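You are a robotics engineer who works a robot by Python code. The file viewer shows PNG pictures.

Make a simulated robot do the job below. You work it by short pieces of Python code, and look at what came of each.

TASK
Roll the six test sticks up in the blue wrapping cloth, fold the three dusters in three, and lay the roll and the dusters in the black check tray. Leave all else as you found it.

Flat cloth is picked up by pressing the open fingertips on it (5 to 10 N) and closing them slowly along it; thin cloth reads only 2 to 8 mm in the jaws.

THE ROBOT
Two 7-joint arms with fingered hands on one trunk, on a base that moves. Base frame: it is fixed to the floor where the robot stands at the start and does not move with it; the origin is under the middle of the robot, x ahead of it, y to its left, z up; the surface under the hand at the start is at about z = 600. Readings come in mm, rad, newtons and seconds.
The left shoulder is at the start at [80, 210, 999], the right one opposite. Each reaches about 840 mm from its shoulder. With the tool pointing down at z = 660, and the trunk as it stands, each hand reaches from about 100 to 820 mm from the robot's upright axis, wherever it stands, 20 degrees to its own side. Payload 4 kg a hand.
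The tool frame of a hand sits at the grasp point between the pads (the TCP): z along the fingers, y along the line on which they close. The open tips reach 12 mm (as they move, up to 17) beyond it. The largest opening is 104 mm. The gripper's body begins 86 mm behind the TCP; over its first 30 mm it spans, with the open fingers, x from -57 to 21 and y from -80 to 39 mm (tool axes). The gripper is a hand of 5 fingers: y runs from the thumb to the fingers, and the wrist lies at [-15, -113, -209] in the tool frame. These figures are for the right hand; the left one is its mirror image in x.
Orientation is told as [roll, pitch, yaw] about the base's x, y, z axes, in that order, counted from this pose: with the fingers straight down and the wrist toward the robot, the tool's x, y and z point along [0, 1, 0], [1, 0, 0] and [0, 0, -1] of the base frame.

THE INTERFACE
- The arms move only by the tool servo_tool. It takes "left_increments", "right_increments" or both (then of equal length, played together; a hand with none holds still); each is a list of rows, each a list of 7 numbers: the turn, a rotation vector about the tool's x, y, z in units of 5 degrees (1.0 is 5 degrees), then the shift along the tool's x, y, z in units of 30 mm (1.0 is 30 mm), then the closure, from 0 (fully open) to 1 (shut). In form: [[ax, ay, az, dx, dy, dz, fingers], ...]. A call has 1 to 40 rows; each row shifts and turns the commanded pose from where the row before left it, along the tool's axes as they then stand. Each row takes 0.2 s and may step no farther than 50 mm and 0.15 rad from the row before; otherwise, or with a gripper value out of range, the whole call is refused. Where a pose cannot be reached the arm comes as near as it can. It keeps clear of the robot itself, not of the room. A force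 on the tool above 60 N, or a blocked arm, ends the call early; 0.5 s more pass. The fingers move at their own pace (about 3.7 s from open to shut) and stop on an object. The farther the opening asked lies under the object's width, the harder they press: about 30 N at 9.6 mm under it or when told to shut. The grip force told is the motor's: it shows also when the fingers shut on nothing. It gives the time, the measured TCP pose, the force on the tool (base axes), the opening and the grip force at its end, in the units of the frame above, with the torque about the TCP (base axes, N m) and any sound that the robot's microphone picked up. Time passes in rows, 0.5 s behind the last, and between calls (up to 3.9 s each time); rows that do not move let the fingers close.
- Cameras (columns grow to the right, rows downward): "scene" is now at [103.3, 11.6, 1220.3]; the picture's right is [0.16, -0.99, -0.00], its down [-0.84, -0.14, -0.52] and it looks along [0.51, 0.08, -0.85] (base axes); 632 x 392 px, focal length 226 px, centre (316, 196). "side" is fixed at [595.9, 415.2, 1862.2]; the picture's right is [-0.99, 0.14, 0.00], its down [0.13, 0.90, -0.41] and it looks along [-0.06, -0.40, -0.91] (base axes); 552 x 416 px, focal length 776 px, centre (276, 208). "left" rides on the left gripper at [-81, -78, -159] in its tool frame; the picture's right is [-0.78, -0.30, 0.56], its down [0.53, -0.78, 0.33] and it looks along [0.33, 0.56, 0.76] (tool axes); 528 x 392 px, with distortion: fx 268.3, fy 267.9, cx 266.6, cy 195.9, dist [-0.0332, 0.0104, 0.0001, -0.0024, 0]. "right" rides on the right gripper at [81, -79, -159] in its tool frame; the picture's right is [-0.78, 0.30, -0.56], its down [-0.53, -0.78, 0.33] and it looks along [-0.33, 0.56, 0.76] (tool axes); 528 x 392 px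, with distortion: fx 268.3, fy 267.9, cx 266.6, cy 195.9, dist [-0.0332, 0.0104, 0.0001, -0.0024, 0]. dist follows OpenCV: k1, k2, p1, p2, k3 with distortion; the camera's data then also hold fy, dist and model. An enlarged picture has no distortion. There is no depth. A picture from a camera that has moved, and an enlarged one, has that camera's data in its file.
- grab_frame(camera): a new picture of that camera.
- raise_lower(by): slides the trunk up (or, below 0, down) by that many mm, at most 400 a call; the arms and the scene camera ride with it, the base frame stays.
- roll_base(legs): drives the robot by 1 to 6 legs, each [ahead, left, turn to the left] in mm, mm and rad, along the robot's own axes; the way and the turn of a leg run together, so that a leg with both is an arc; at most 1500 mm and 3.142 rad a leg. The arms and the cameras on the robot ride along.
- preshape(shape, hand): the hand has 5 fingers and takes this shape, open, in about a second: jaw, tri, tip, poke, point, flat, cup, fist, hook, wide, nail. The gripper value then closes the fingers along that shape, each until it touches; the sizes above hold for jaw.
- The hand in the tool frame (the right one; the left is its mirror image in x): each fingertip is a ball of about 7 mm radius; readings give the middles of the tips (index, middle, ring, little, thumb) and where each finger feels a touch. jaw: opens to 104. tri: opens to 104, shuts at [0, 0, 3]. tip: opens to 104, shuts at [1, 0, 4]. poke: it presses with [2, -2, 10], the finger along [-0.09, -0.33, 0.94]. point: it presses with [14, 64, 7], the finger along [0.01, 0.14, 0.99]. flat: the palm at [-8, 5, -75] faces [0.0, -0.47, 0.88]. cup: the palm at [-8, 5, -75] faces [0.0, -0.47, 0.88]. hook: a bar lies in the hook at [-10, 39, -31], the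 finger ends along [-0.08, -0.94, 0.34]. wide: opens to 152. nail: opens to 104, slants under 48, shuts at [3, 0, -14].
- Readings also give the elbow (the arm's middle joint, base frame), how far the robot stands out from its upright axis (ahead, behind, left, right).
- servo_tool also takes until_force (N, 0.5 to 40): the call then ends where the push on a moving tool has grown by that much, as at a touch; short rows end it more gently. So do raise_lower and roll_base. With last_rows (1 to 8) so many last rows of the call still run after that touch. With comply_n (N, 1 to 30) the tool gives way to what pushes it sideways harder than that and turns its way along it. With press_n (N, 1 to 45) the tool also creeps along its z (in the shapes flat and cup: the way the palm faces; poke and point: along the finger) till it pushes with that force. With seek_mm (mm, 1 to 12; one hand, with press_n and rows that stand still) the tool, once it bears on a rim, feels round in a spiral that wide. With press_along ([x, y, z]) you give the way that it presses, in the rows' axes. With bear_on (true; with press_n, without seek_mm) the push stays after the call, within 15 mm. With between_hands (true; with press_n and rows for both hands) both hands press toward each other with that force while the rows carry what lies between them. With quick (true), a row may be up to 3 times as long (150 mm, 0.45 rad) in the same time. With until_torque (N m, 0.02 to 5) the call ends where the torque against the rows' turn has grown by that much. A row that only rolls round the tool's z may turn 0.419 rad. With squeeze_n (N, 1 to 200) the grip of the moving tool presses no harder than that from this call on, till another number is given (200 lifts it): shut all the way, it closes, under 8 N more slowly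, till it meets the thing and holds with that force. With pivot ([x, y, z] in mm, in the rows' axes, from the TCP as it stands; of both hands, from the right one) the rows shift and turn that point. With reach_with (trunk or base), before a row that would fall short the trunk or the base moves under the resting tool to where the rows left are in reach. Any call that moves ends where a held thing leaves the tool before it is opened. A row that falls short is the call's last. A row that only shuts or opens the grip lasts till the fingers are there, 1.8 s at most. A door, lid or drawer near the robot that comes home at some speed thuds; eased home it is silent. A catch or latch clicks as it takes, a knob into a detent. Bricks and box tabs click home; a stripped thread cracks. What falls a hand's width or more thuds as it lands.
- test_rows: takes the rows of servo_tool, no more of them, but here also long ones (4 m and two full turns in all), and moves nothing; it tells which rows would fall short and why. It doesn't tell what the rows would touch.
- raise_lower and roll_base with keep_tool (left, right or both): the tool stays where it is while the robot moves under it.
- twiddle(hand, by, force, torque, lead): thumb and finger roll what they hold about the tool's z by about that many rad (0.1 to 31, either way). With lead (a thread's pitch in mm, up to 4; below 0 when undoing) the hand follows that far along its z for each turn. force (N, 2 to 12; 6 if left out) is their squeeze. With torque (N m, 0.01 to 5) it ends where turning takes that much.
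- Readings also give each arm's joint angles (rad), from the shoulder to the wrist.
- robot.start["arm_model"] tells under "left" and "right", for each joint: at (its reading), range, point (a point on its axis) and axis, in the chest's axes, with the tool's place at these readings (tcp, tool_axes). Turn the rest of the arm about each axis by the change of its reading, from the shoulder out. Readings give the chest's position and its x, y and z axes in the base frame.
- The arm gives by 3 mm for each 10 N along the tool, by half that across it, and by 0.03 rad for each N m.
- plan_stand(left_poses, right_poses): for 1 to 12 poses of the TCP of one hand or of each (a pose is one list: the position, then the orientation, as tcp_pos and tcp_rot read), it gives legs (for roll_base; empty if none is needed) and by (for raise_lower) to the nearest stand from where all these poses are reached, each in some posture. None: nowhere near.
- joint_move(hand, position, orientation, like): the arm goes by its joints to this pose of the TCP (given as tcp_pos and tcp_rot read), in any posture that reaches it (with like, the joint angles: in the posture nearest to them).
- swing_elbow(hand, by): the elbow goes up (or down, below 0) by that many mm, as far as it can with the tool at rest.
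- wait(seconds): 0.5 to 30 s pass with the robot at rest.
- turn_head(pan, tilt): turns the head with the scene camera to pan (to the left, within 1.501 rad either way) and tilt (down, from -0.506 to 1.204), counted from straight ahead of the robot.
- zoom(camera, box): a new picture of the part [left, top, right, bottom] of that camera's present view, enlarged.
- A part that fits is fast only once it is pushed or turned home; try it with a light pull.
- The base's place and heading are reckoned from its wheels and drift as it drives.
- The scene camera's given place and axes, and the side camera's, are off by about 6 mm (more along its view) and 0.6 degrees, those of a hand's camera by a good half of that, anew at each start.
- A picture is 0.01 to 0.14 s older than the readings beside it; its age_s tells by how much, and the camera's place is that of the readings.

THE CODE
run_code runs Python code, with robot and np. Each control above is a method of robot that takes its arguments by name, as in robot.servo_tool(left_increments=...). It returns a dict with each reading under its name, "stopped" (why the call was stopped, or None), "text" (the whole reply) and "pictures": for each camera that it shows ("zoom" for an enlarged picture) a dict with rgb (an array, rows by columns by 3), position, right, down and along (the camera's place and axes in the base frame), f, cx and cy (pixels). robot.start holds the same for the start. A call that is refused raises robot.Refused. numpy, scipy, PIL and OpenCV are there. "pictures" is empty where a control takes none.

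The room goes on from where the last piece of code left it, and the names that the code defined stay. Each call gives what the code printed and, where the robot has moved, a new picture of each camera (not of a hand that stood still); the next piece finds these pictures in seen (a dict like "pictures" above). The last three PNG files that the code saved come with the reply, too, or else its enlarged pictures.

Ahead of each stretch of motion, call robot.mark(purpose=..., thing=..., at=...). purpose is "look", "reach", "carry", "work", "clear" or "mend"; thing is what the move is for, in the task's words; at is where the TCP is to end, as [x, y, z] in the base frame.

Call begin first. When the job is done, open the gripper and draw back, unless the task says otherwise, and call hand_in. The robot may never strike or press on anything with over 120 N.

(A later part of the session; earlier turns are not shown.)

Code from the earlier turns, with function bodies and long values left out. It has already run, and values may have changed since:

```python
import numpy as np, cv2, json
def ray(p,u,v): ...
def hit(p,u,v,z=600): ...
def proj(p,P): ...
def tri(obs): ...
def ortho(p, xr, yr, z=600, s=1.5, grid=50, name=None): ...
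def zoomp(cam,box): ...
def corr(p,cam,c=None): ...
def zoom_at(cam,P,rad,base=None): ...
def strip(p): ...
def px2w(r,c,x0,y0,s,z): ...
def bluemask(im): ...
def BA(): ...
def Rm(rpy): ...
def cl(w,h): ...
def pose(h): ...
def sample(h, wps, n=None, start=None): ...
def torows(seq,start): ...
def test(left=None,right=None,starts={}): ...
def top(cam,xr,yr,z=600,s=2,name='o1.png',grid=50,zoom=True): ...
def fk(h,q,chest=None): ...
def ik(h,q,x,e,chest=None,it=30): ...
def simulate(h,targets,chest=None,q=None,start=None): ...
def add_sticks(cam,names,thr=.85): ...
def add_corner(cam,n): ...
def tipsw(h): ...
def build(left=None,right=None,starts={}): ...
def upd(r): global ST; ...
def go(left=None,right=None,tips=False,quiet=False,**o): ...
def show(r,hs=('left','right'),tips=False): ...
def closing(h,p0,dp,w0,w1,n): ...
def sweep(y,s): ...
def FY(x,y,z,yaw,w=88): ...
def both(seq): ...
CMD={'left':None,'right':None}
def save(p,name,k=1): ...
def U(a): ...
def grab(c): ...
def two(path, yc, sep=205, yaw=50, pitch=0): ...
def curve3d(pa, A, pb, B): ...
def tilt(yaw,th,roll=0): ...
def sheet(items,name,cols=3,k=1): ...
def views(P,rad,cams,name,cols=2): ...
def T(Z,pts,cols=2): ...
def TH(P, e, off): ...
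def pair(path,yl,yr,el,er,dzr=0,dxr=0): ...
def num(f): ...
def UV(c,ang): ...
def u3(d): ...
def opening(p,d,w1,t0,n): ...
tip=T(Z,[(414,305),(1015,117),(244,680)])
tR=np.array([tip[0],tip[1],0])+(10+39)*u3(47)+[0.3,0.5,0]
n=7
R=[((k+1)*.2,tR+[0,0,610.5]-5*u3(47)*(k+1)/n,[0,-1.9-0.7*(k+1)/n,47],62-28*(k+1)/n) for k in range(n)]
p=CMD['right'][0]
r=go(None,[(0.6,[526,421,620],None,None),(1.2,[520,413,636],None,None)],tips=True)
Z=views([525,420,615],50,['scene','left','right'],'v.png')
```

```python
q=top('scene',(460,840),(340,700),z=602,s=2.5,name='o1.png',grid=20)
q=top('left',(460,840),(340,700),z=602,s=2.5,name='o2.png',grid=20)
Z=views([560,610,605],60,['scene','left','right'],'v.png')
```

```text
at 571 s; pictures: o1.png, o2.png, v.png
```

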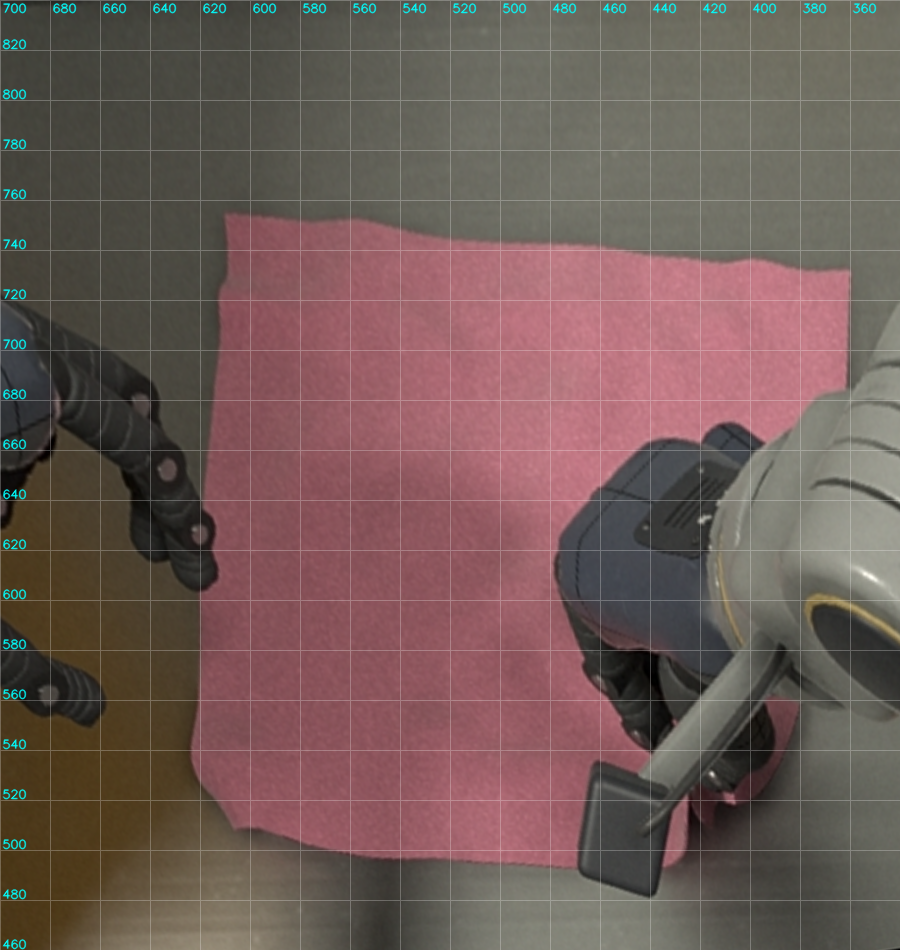

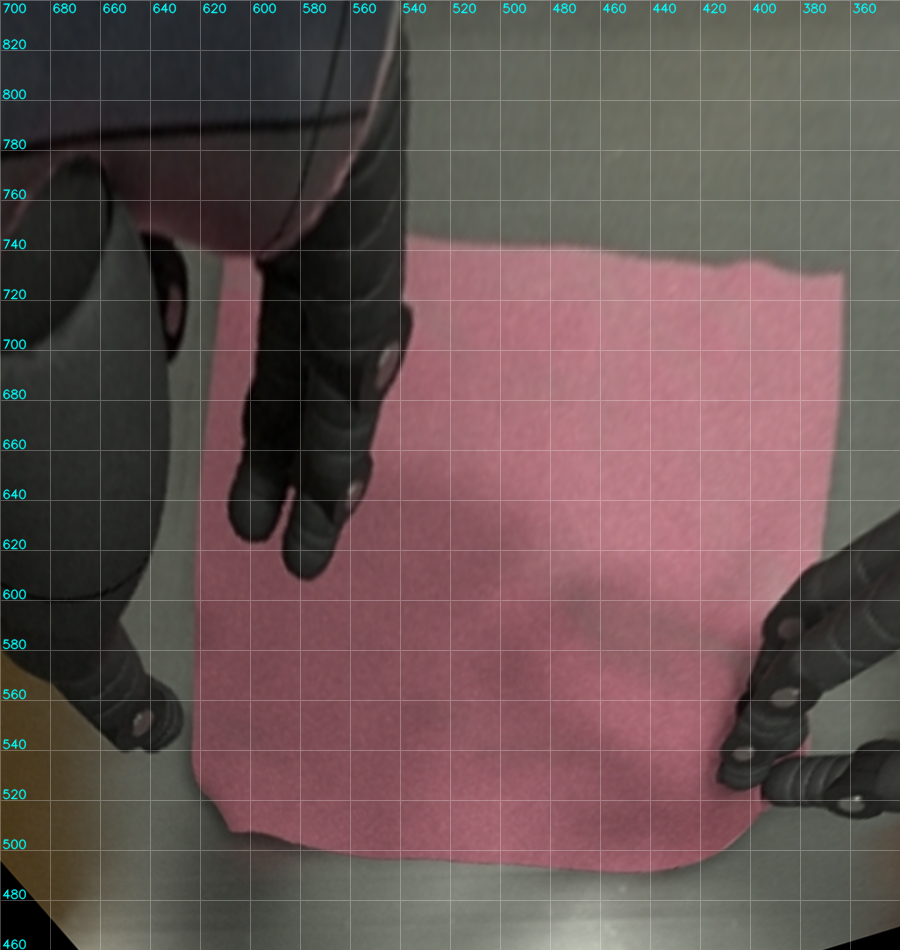

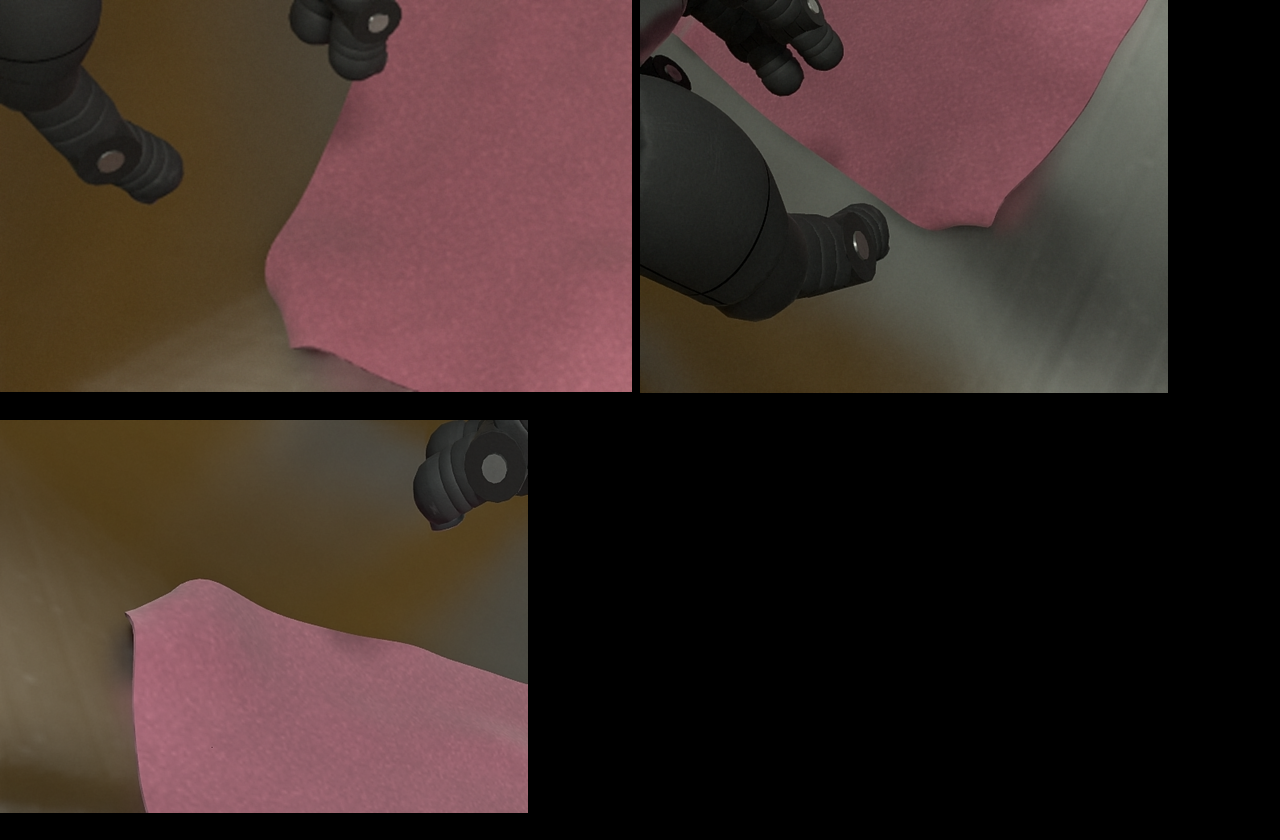

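```python
a=T(Z,[(291,348),(992,226),(125,613)]); b=T(Z,[(266,268),(928,230),(200,579)])
robot.mark(purpose='reach',thing='pink duster',at=[544,586,612])
tL=np.array([507,625.,0])+54*u3(-47)+[0,1,0]
L=[(0.9,tL+[0,4,640],[0,-1,-46],51),(1.5,tL+[0,0,620],[0,-0.8,-47],51),(2.1,tL+[0,0,612],[0,-0.8,-47],51),(2.5,None,None,51)]
r=go(L,None,tips=True)
print(r['left_fingertips'],r['left_ft_torque'])
Z=views([540,595,605],50,['scene','left','right'],'v.png')
```

```text
[507.2 606.3 603.6] [0.9 1.2 1.2]
[528.8 619.8 608.7] [0.9 3.7 3.4]
t 573.3 stopped None
  left [543.7, 587.7, 613.3] [ -0.2  -0.6 -46.8] err [-0.1  1.2  1.3] F [0.4, -1.7, 12.4] w 49.7 gf 0.1 touch None
   tips [[-9.7, 32.8, 3.7], [0.7, -34.2, 2.8]] j [1.169, 0.689, -1.101, 1.398, 1.127, -1.311, -0.922] elb [181.0, 672.0, 760.0]
[[-9.7, 32.8, 3.7], [9.6, 33.1, 3.8], [25.8, -6.3, -54.7], [36.5, -7.9, -62.2], [0.7, -34.2, 2.8]] [0.6, 0.42, 0.1]
at 573 s; pictures: scene, left, side, v.png
```

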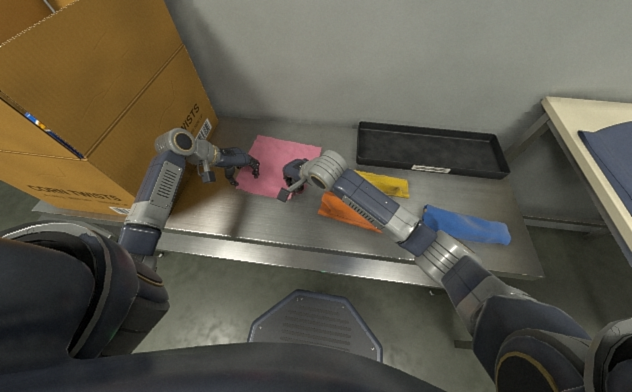

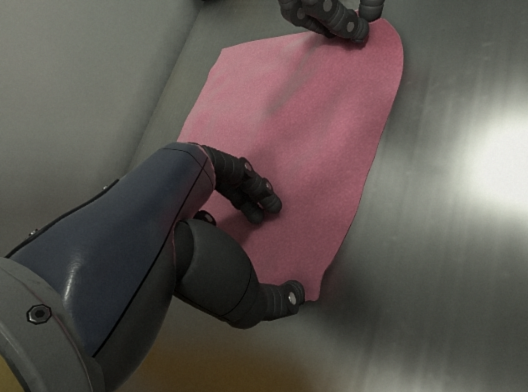

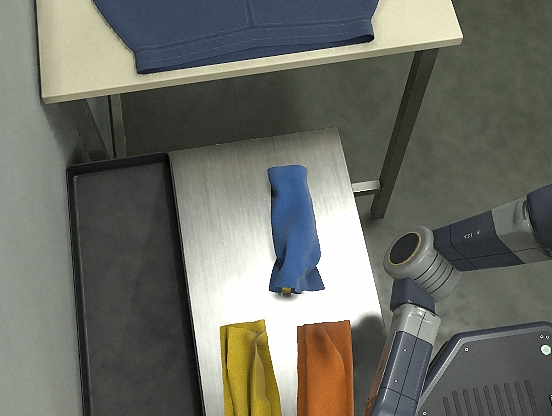

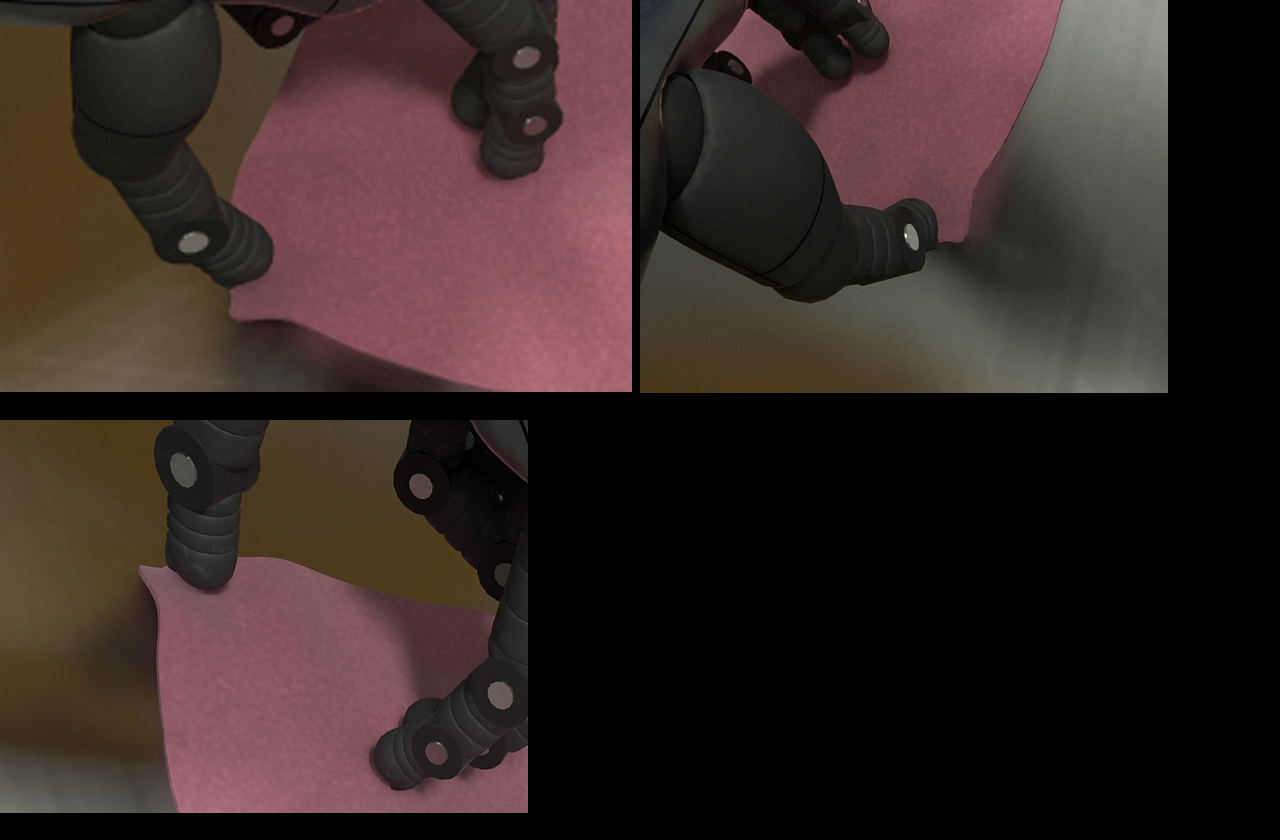

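```python
r=go([(0.4,tL+[0,0,611.6],[0,0.6,-47],51),(0.8,None,None,51)],None,tips=True)
print(r['left_fingertips'],r['left_ft_torque'])
n=7
L=[((k+1)*.2,tL+[0,0,611.6-0.8*(k+1)/n]-4*u3(-47)*(k+1)/n,[0,0.6-1.0*(k+1)/n,-47],51-24*(k+1)/n) for k in range(n)]
R=[(1.4,[522,421,628],None,None)]
r=go(L,R,tips=True)
print(r['left_fingertips'],r['left_ft_torque'])
Z=views([540,595,605],50,['scene','left','right'],'v.png')
```

```text
t 574.6 stopped None
  left [544.3, 587.2, 612.8] [ -0.2   0.2 -47.2] err [0.5 0.7 1.2] F [-0.6, -0.7, 11.2] w 51.6 gf 0.0 touch None
   tips [[-8.5, 33.7, 4.1], [0.7, -34.2, 2.8]] j [1.157, 0.7, -1.103, 1.393, 1.122, -1.316, -0.913] elb [184.0, 673.0, 762.0]
[[-8.5, 33.7, 4.1], [9.1, 32.3, 3.6], [25.8, -6.3, -54.7], [36.5, -7.9, -62.2], [0.7, -34.2, 2.8]] [0.28, 0.16, 0.13]
t 576.6 stopped None
  left [541.9, 589.8, 611.6] [ -0.2  -0.8 -47.1] err [0.8 0.4 0.8] F [1.9, -1.2, 10.3] w 24.8 gf 2.7 touch None
   tips [[-7.5, 18.2, 3.0], [-0.8, -11.4, 0.6]] j [1.178, 0.684, -1.1, 1.396, 1.133, -1.312, -0.939] elb [179.0, 671.0, 759.0]
  right [521.7, 420.7, 626.4] [ 0.1 -2.8 47. ] err [-0.3 -0.3 -1.6] F [-1.9, -1.3, 1.0] w 8.1 gf 14.0 touch None
   tips [[7.8, 8.1, 1.9], [2.5, -4.6, 0.2]] j [0.01, 0.724, -1.091, 1.382, 0.454, -1.058, 0.286] elb [317.0, 56.0, 767.0]
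[[-7.5, 18.2, 3.0], [9.4, 17.6, 2.9], [23.1, -7.2, -59.1], [36.1, -7.7, -65.1], [-0.8, -11.4, 0.6]] [0.09, 0.15, 0.04]
at 577 s; pictures: scene, right, left, side, v.png
```

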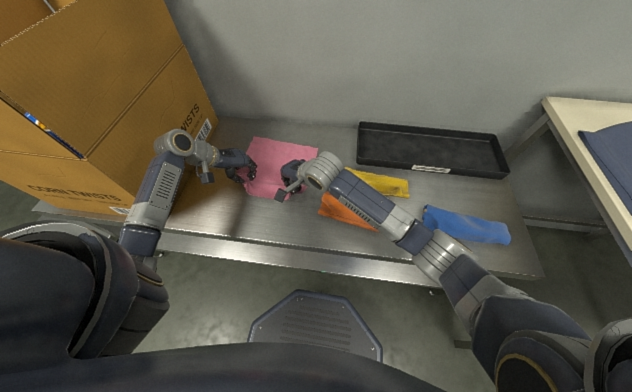

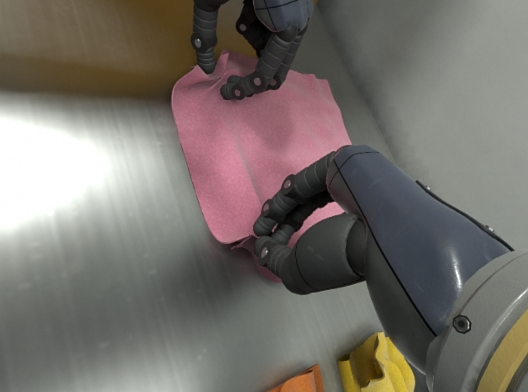

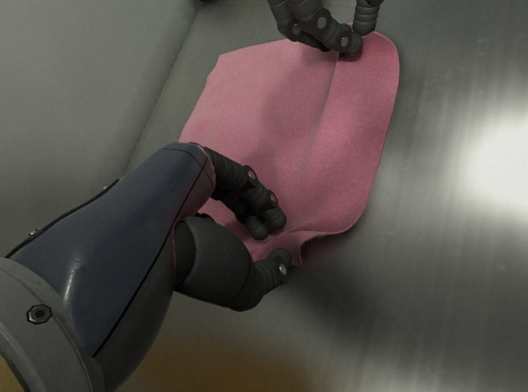

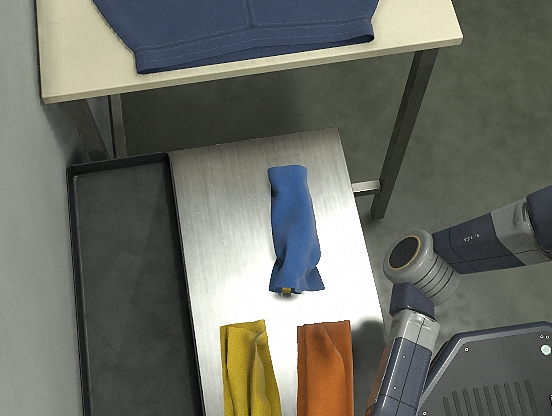

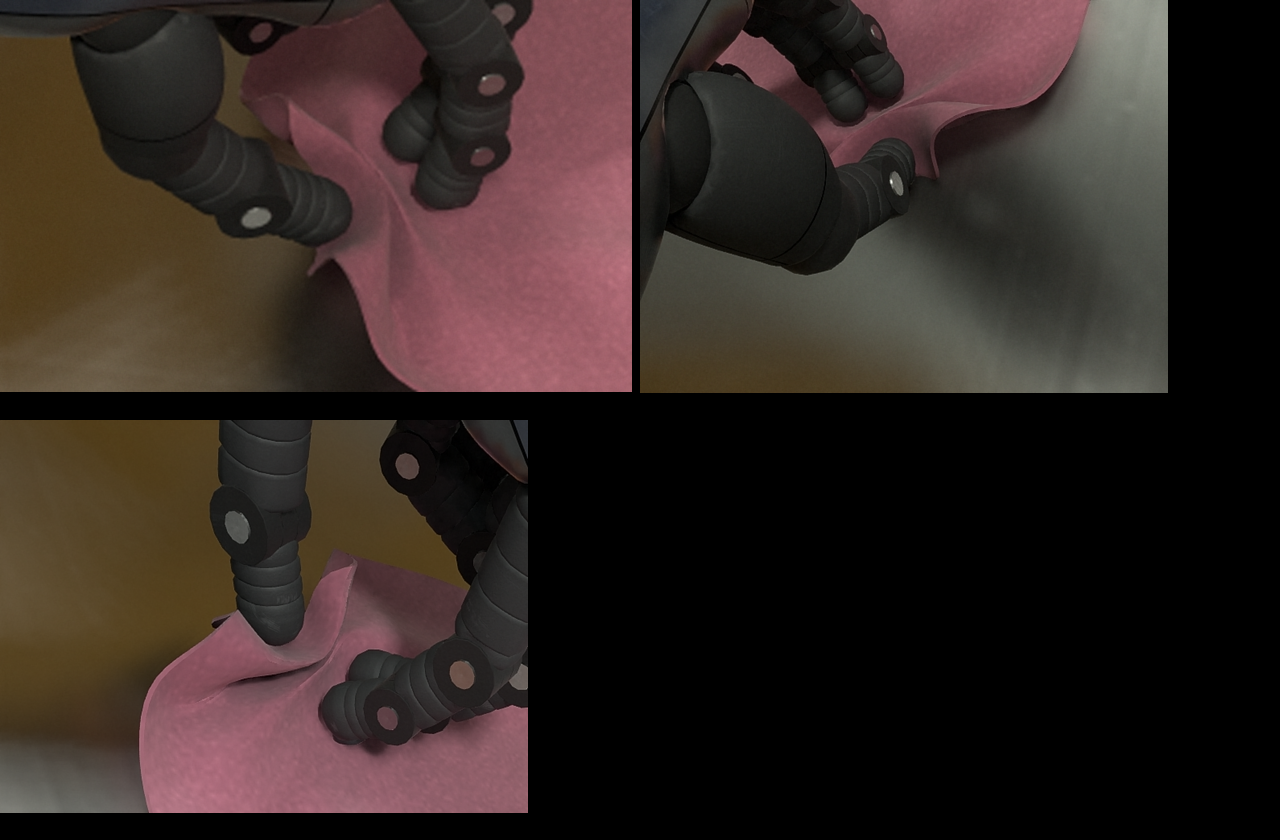

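```python
p=CMD['left'][0]
r=go([(0.4,p+[0,0,-1.0],None,14),(0.6,None,None,0),(1.2,None,None,0)],None,tips=True,squeeze_n=14)
robot.mark(purpose='work',thing='pink duster',at=[530,590,650])
L=[(0.6,[541,590,622],[0,-2,-47],None),(1.4,[525,590,650],[0,-4,-47],None)]
R=[(0.6,[521,420,630],None,None),(1.4,[513,418,650],[0,-4,47],None)]
r=go(L,R,tips=True)
Z=views([590,500,615],150,['scene','left','right'],'v.png')
```

```text
t 578.3 stopped None
  left [541.8, 589.5, 611.4] [ -0.2  -1.  -47.1] err [0.7 0.1 1.6] F [2.1, -2.3, 9.2] w 11.6 gf 13.5 touch None
   tips [[-7.6, 10.9, 3.3], [-0.7, -3.4, 0.5]] j [1.18, 0.682, -1.1, 1.396, 1.134, -1.312, -0.941] elb [178.0, 671.0, 759.0]
t 580.2 stopped None
  left [524.7, 591.7, 646.0] [ -0.2  -4.1 -47. ] err [-0.3  1.7 -4. ] F [0.4, 0.5, 1.5] w 9.7 gf 14.3 touch None
   tips [[-7.9, 11.0, 4.3], [-0.7, -3.4, 0.5]] j [1.276, 0.675, -1.094, 1.522, 1.182, -1.379, -0.92] elb [161.0, 673.0, 758.0]
  right [512.8, 418.3, 647.2] [ 0.2 -3.9 47. ] err [-0.2  0.3 -2.8] F [0.9, -0.4, -1.2] w 8.1 gf 13.9 touch None
   tips [[7.8, 8.1, 1.9], [2.5, -4.6, 0.2]] j [0.033, 0.716, -1.087, 1.471, 0.438, -1.112, 0.302] elb [314.0, 51.0, 765.0]
at 580 s; pictures: scene, right, left, side, v.png
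```

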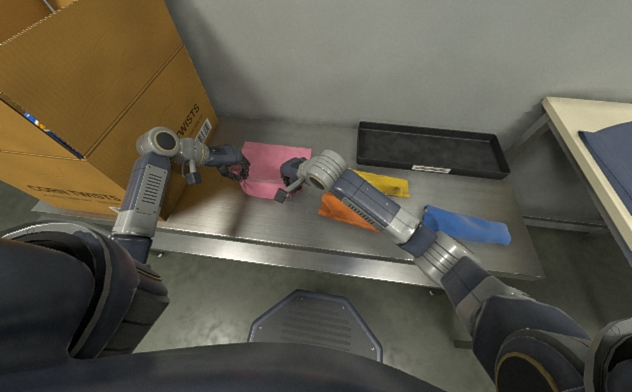

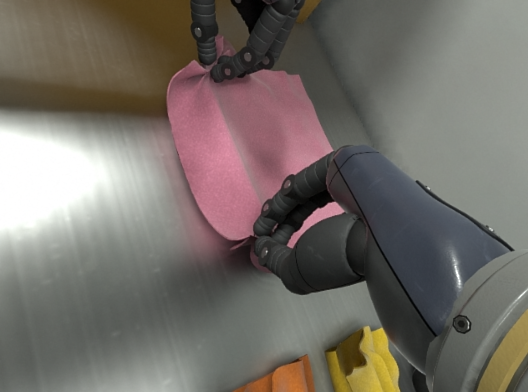

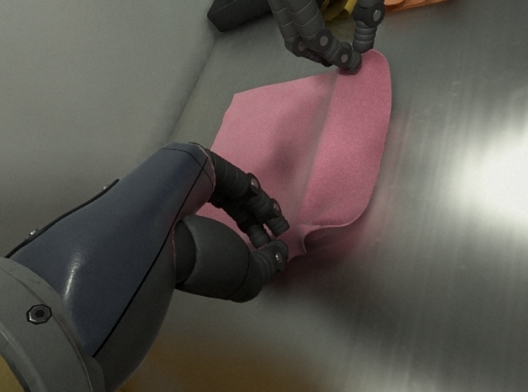

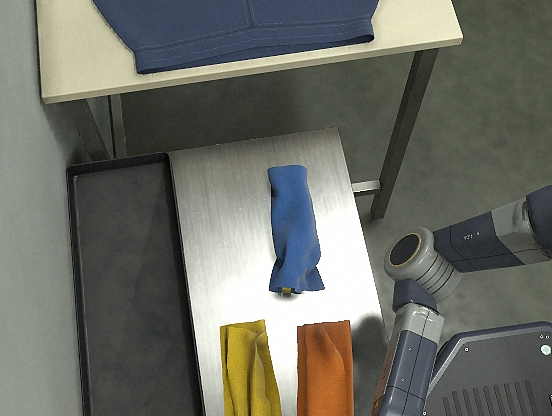

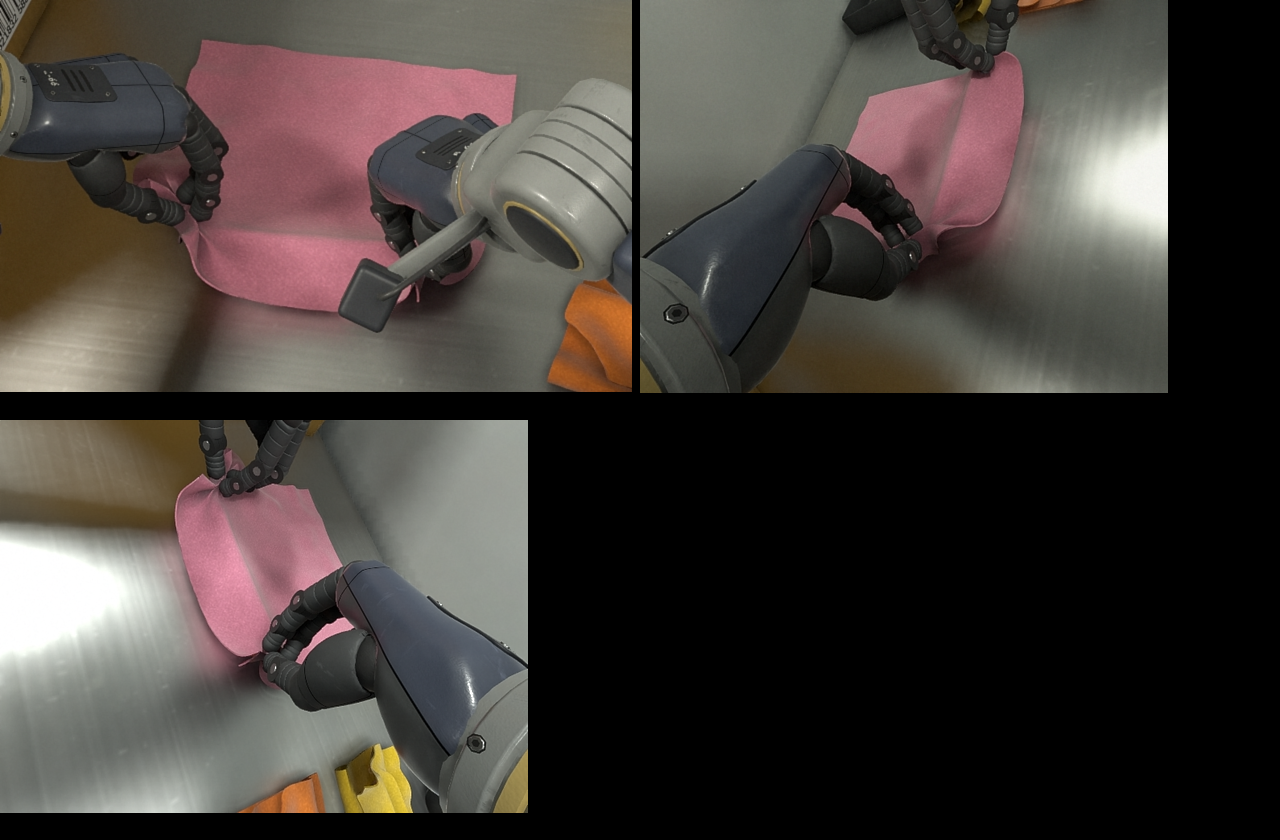

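```python
robot.mark(purpose='work',thing='pink duster',at=[452,412,724])
path=[(1.0,485,690),(2.0,452,724)]
L=[(t,[x+10,584.5,z+1],[0,-5,-47],None) for t,x,z in path]
R=[(t,[x,412,z],[0,-5,47],None) for t,x,z in path]
r=go(L,R)
Z=views([540,500,640],140,['scene','left','right'],'v.png')
```

```text
t 582.7 stopped None
  left [461.8, 586.6, 721.5] [ -0.4  -5.1 -46.9] err [-0.2  2.1 -3.5] F [0.1, -2.0, 1.5] w 9.7 gf 14.0 touch None
  right [451.4, 412.1, 721.5] [ 0.  -4.8 47. ] err [-0.6  0.1 -2.5] F [-0.6, 0.8, -1.2] w 8.1 gf 13.2 touch None
at 583 s; pictures: scene, right, left, side, v.png
```

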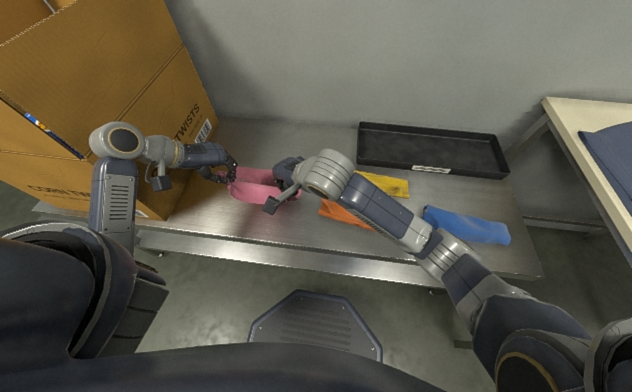

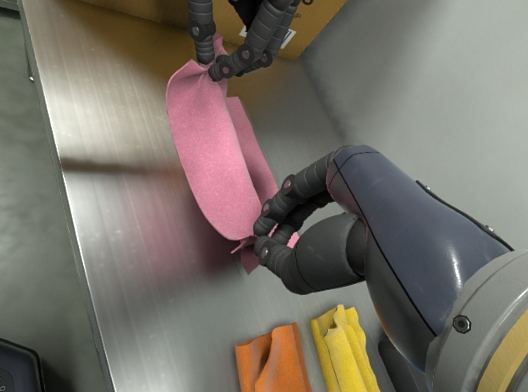

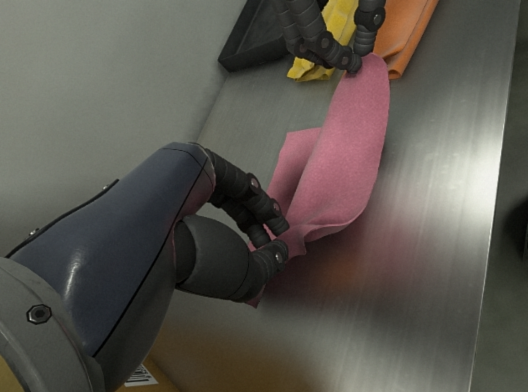

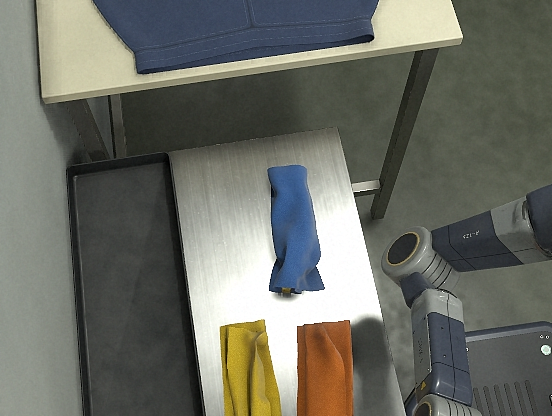

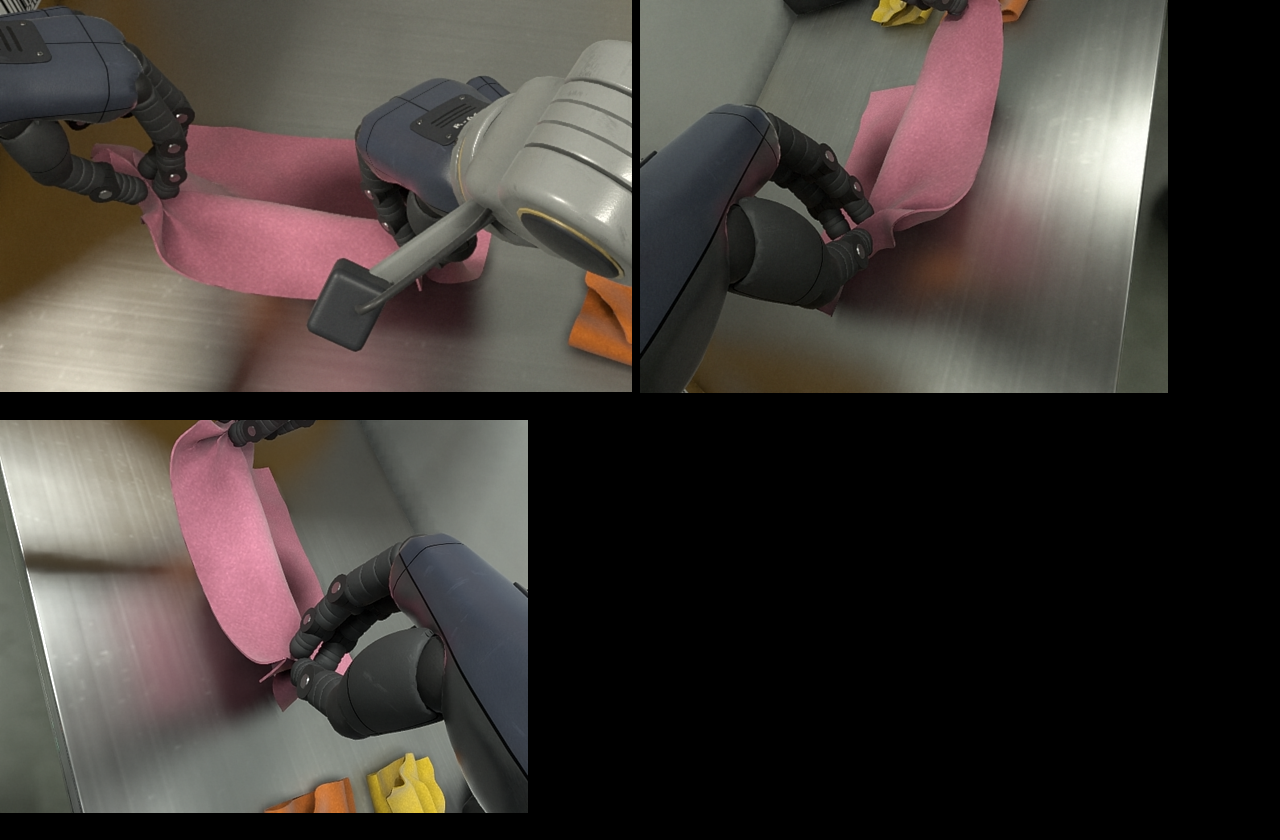

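```python
print('far R',hit(Z[1],869-640,92,602),'far L',hit(Z[2],268,468-420,602))
print('bend L',hit(Z[1],833-640,317,605),'bend R',hit(Z[2],283,711-420,605))
```

```text
far R [607.68847815 406.91209579 602.        ] far L [593.32257108 656.89759641 602.        ]
bend L [541.41893376 651.17698117 605.        ] bend R [502.71115552 393.04762607 605.        ]
at 583 s; pictures: none, as the robot has not moved
```

```python
F=UV((600.5,532),-3.3)
robot.mark(purpose='work',thing='pink duster',at=F(-8,-87,663))
path=[(0.7,-118,-12,724),(1.3,-88,-4,720),(2.0,-54,-1,692)]
L=[(t,F(u+(6 if t<1 else 0),86+dv,z+2),[0,-5,-43],None) for t,u,dv,z in path]
R=[(t,F(u-(4 if t<1 else 0),-86.5+dv,z+1),[0,-5,49],None) for t,u,dv,z in path]
simulate('left',[(np.round(F(-6,86,663)),[0,-5,-43])]); simulate('right',[(np.round(F(-6,-87,663)),[0,-5,49])])
r=go(L,R)
Z=views([560,530,630],140,['scene','left','right'],'v.png')
```

```text
[590. 618. 663.] [0, -5, -43] err 0.000 elbow [213. 695. 790.] wrist [504. 718. 862.] q [ 1.08  0.84 -1.    1.27  1.26 -1.28 -0.9 ]
[600. 445. 663.] [0, -5, 49] err 0.000 elbow [361.  89. 813.] wrist [525. 336. 862.] q [-0.12  0.94 -0.98  1.07  0.67 -0.95  0.1 ]
t 585.3 stopped None
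  left [541.7, 615.2, 689.7] [ -0.5  -5.2 -43.1] err [ 0.   1.4 -4.3] F [-0.1, -1.9, -0.4] w 9.7 gf 14.1 touch None
  right [551.6, 441.0, 690.9] [ 0.  -5.  48.6] err [-0.  -0.5 -2.1] F [-3.6, -0.5, 1.1] w 8.1 gf 14.2 touch None
at 585 s; pictures: scene, right, left, side, v.png
```

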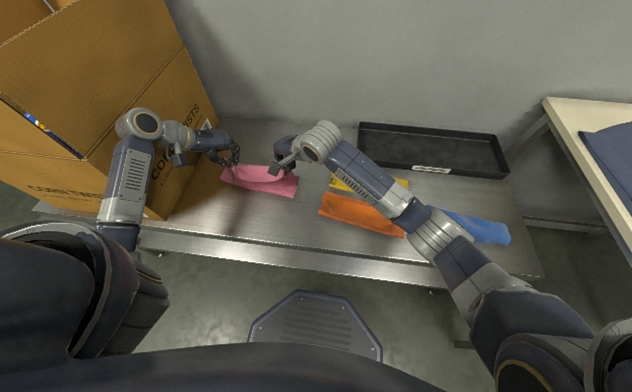

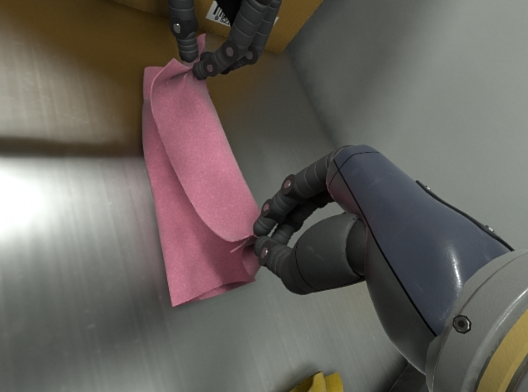

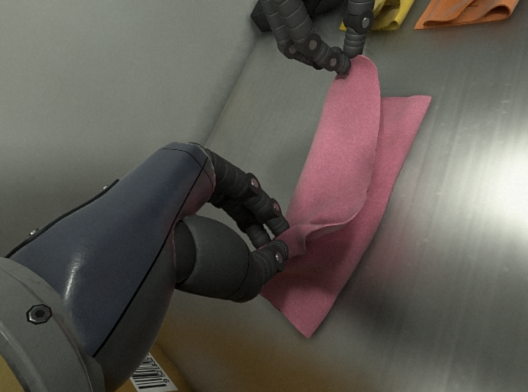

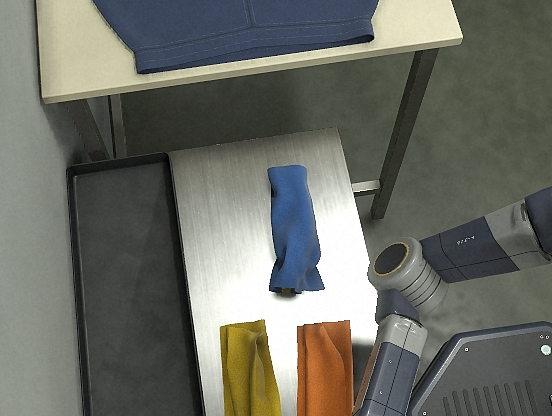

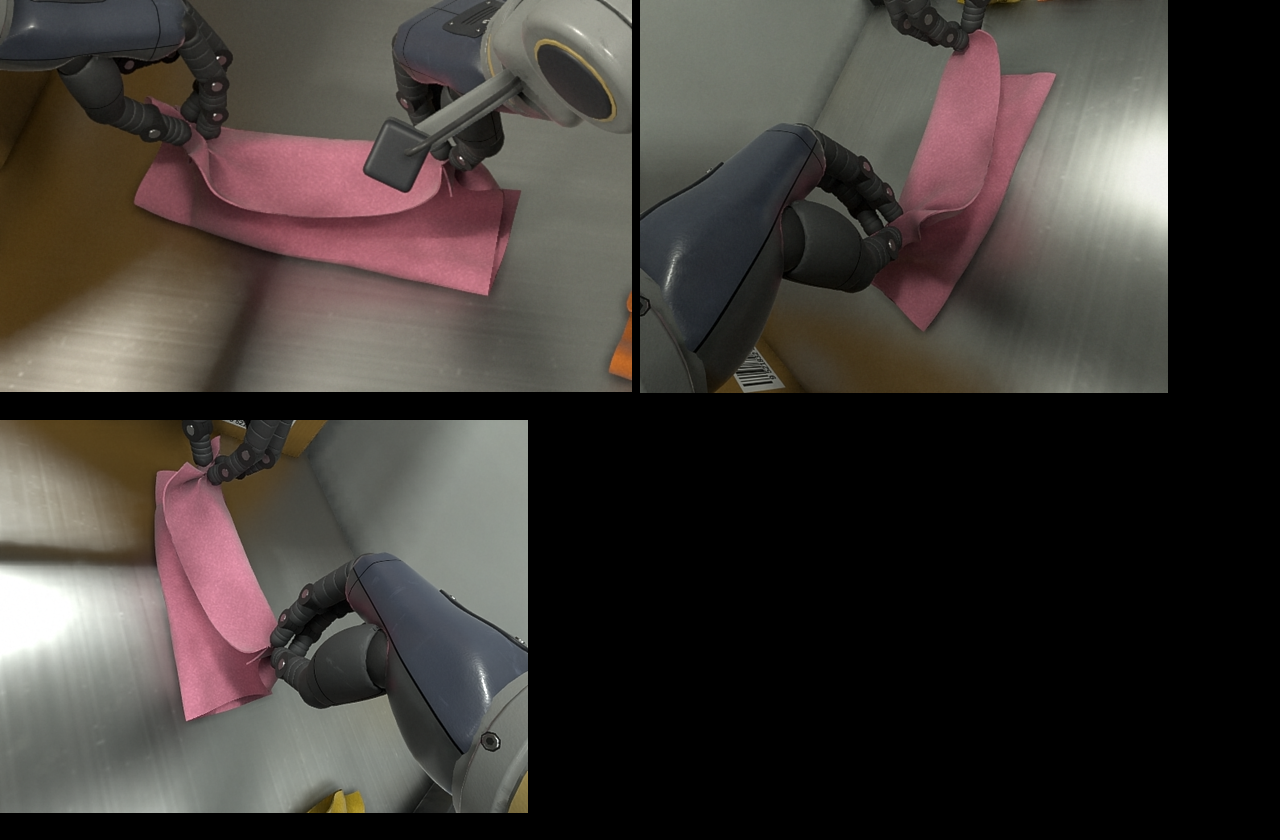

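```python
a=T(Z,[(488,295),(1056,73),(186,720)])
b=T(Z,[(135,203),(923,331),(157,471)])
c=hit(Z[0],521,191,602); print(c)
def uv(P,c=(600.5,532),ang=-3.3):
    a_=np.radians(ang); u=np.array([np.cos(a_),-np.sin(a_)]); v=np.array([np.sin(a_),np.cos(a_)])
    d=np.array(P[:2])-c; return np.round([d@u,d@v],1)
print(uv(a),uv(b),uv(c))
q=top('scene',(460,660),(360,700),z=604,s=3,name='o1.png',grid=20)
```

```text
[502.3 419.1 602.8] [1.1 0.9 1.7]
[530.8 671.8 609. ] [1.9 1.  1.4]
[589.09477588 413.35026073 602.        ]
[-104.5 -107. ] [-61.5 143.6] [ -18.2 -117.8]
at 585 s; pictures: o1.png
```

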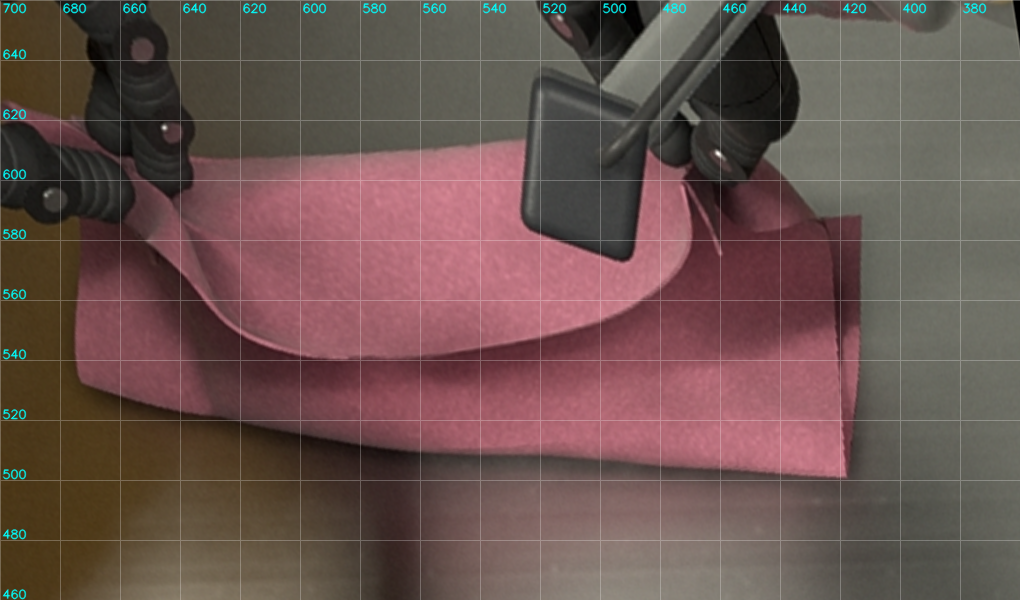

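```python
F=UV((596,538),3.3)
robot.mark(purpose='work',thing='pink duster',at=F(-6,-90,662))
L=[(0.7,F(-54,79,677),[0,-5,-41],None),(1.3,F(-32,82,669),[0,-5,-39],None),(2.0,F(-7,83,663),[0,-5,-38],None)]
R=[(0.7,F(-38,-93.5,682),[0,-5,47],None),(1.3,F(-23,-90.5,671),[0,-5,46],None),(2.0,F(-6,-90,661),[0,-5,45],None)]
simulate('left',[(np.round(L[-1][1]),L[-1][2])])
r=go(L,R)
Z=views([560,535,630],140,['scene','left','right'],'v.png')
q=top('scene',(460,660),(360,700),z=604,s=3,name='o1.png',grid=20)
```

```text
[594. 621. 663.] [0, -5, -38] err 0.000 elbow [210. 691. 784.] wrist [500. 714. 862.] q [ 1.08  0.82 -0.98  1.3   1.19 -1.26 -0.81]
t 588.2 stopped None
  left [593.7, 622.9, 658.7] [ -0.5  -5.2 -38.2] err [-0.1  1.6 -4.3] F [1.2, -0.7, -0.7] w 9.7 gf 14.3 touch None
  right [584.8, 447.1, 659.2] [ 0.  -5.1 44.8] err [-0.  -1.4 -1.8] F [-1.2, -0.7, 1.0] w 8.1 gf 13.7 touch None
at 588 s; pictures: scene, right, left, side, v.png, o1.png
```

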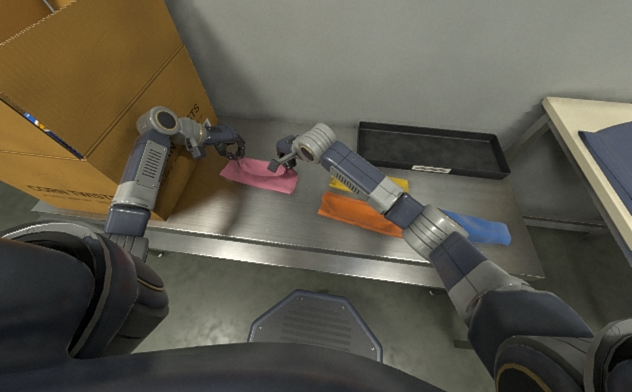

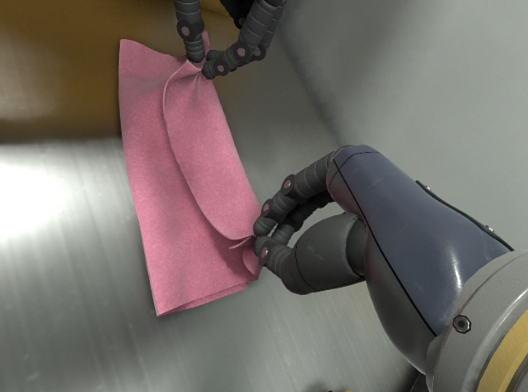

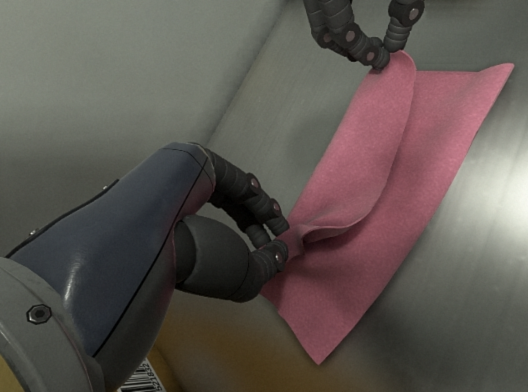

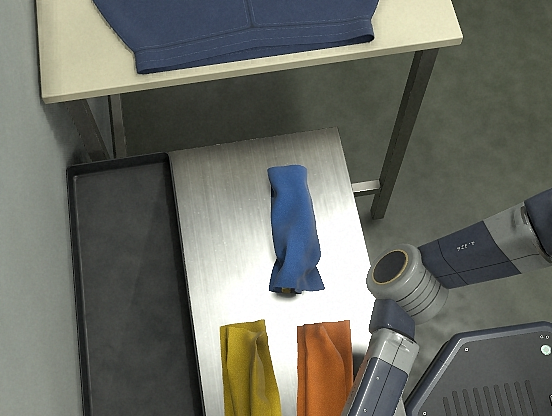

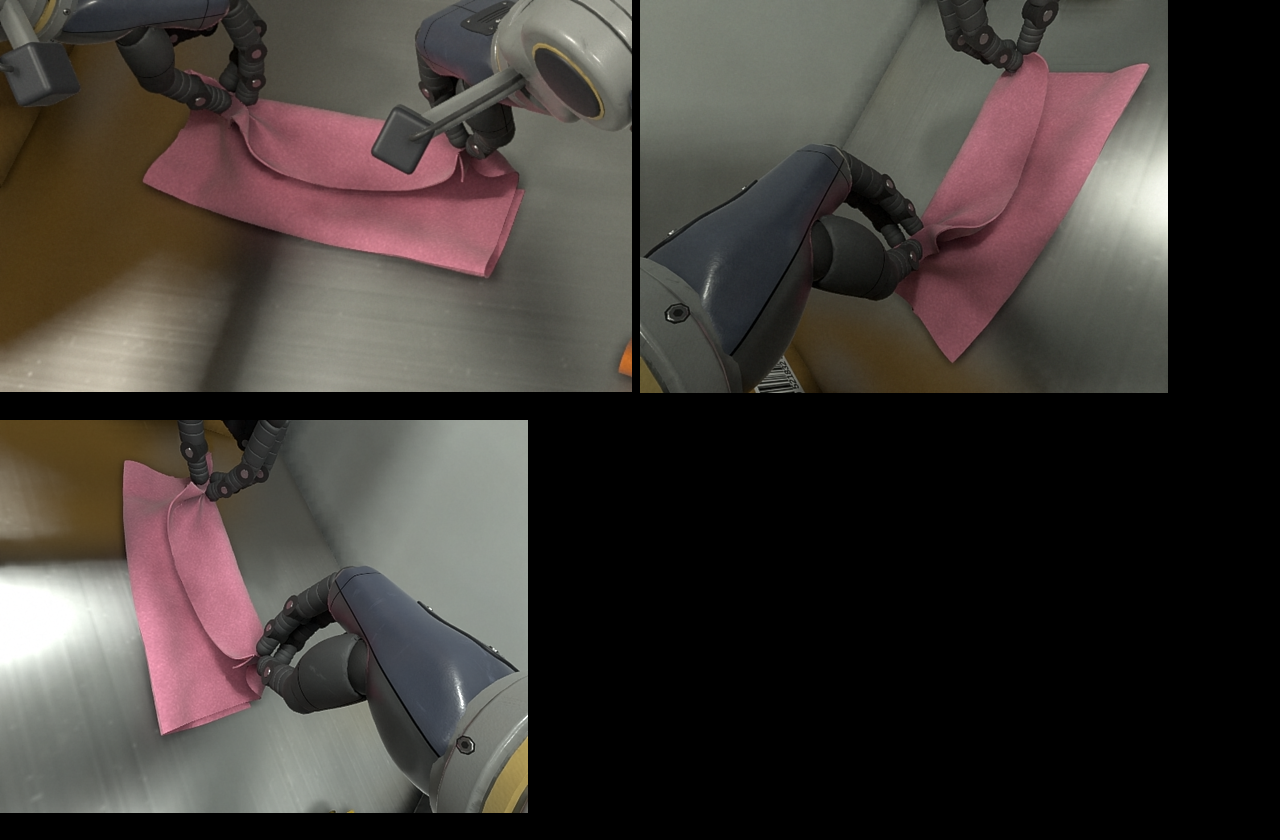

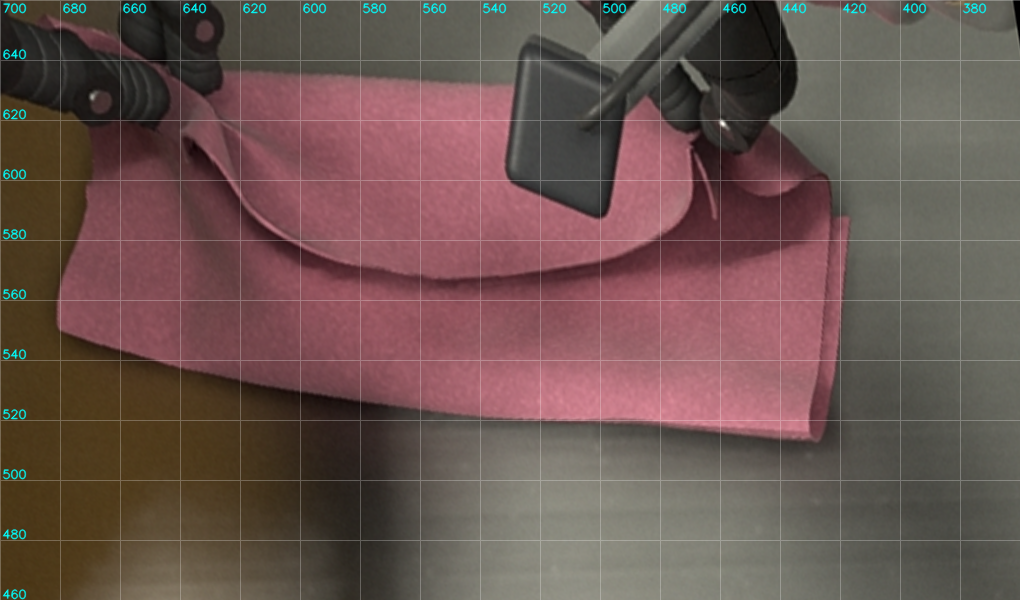

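```python
F=UV((593,544),2.3)
robot.mark(purpose='mend',thing='pink duster',at=F(-88,-90,698))
L=[(0.8,F(-42,81,684),[0,-5,-40],None),(1.5,F(-80,81,692),[0,-5,-42],None),(2.1,F(-92,81,685),[0,-5,-42],None)]
R=[(0.8,F(-40,-92,688),[0,-5,46],None),(1.5,F(-76,-92,703),[0,-5,46],None),(2.1,F(-86,-92,698),[0,-5,46],None)]
r=go(L,R)
Z=views([550,540,630],140,['scene','left','right'],'v.png')
q=top('scene',(460,660),(360,700),z=604,s=3,name='o1.png',grid=20)
```

```text
t 590.6 stopped None
  left [504.6, 630.3, 680.8] [  0.   -5.1 -42.2] err [-0.2  1.7 -4.7] F [0.9, -0.4, -0.4] w 9.7 gf 13.7 touch None
  right [503.2, 454.5, 695.9] [-0.1 -5.1 46.1] err [-0.6 -1.  -2.5] F [0.0, -0.1, 1.8] w 8.1 gf 13.9 touch None
at 591 s; pictures: scene, right, left, side, v.png, o1.png
```

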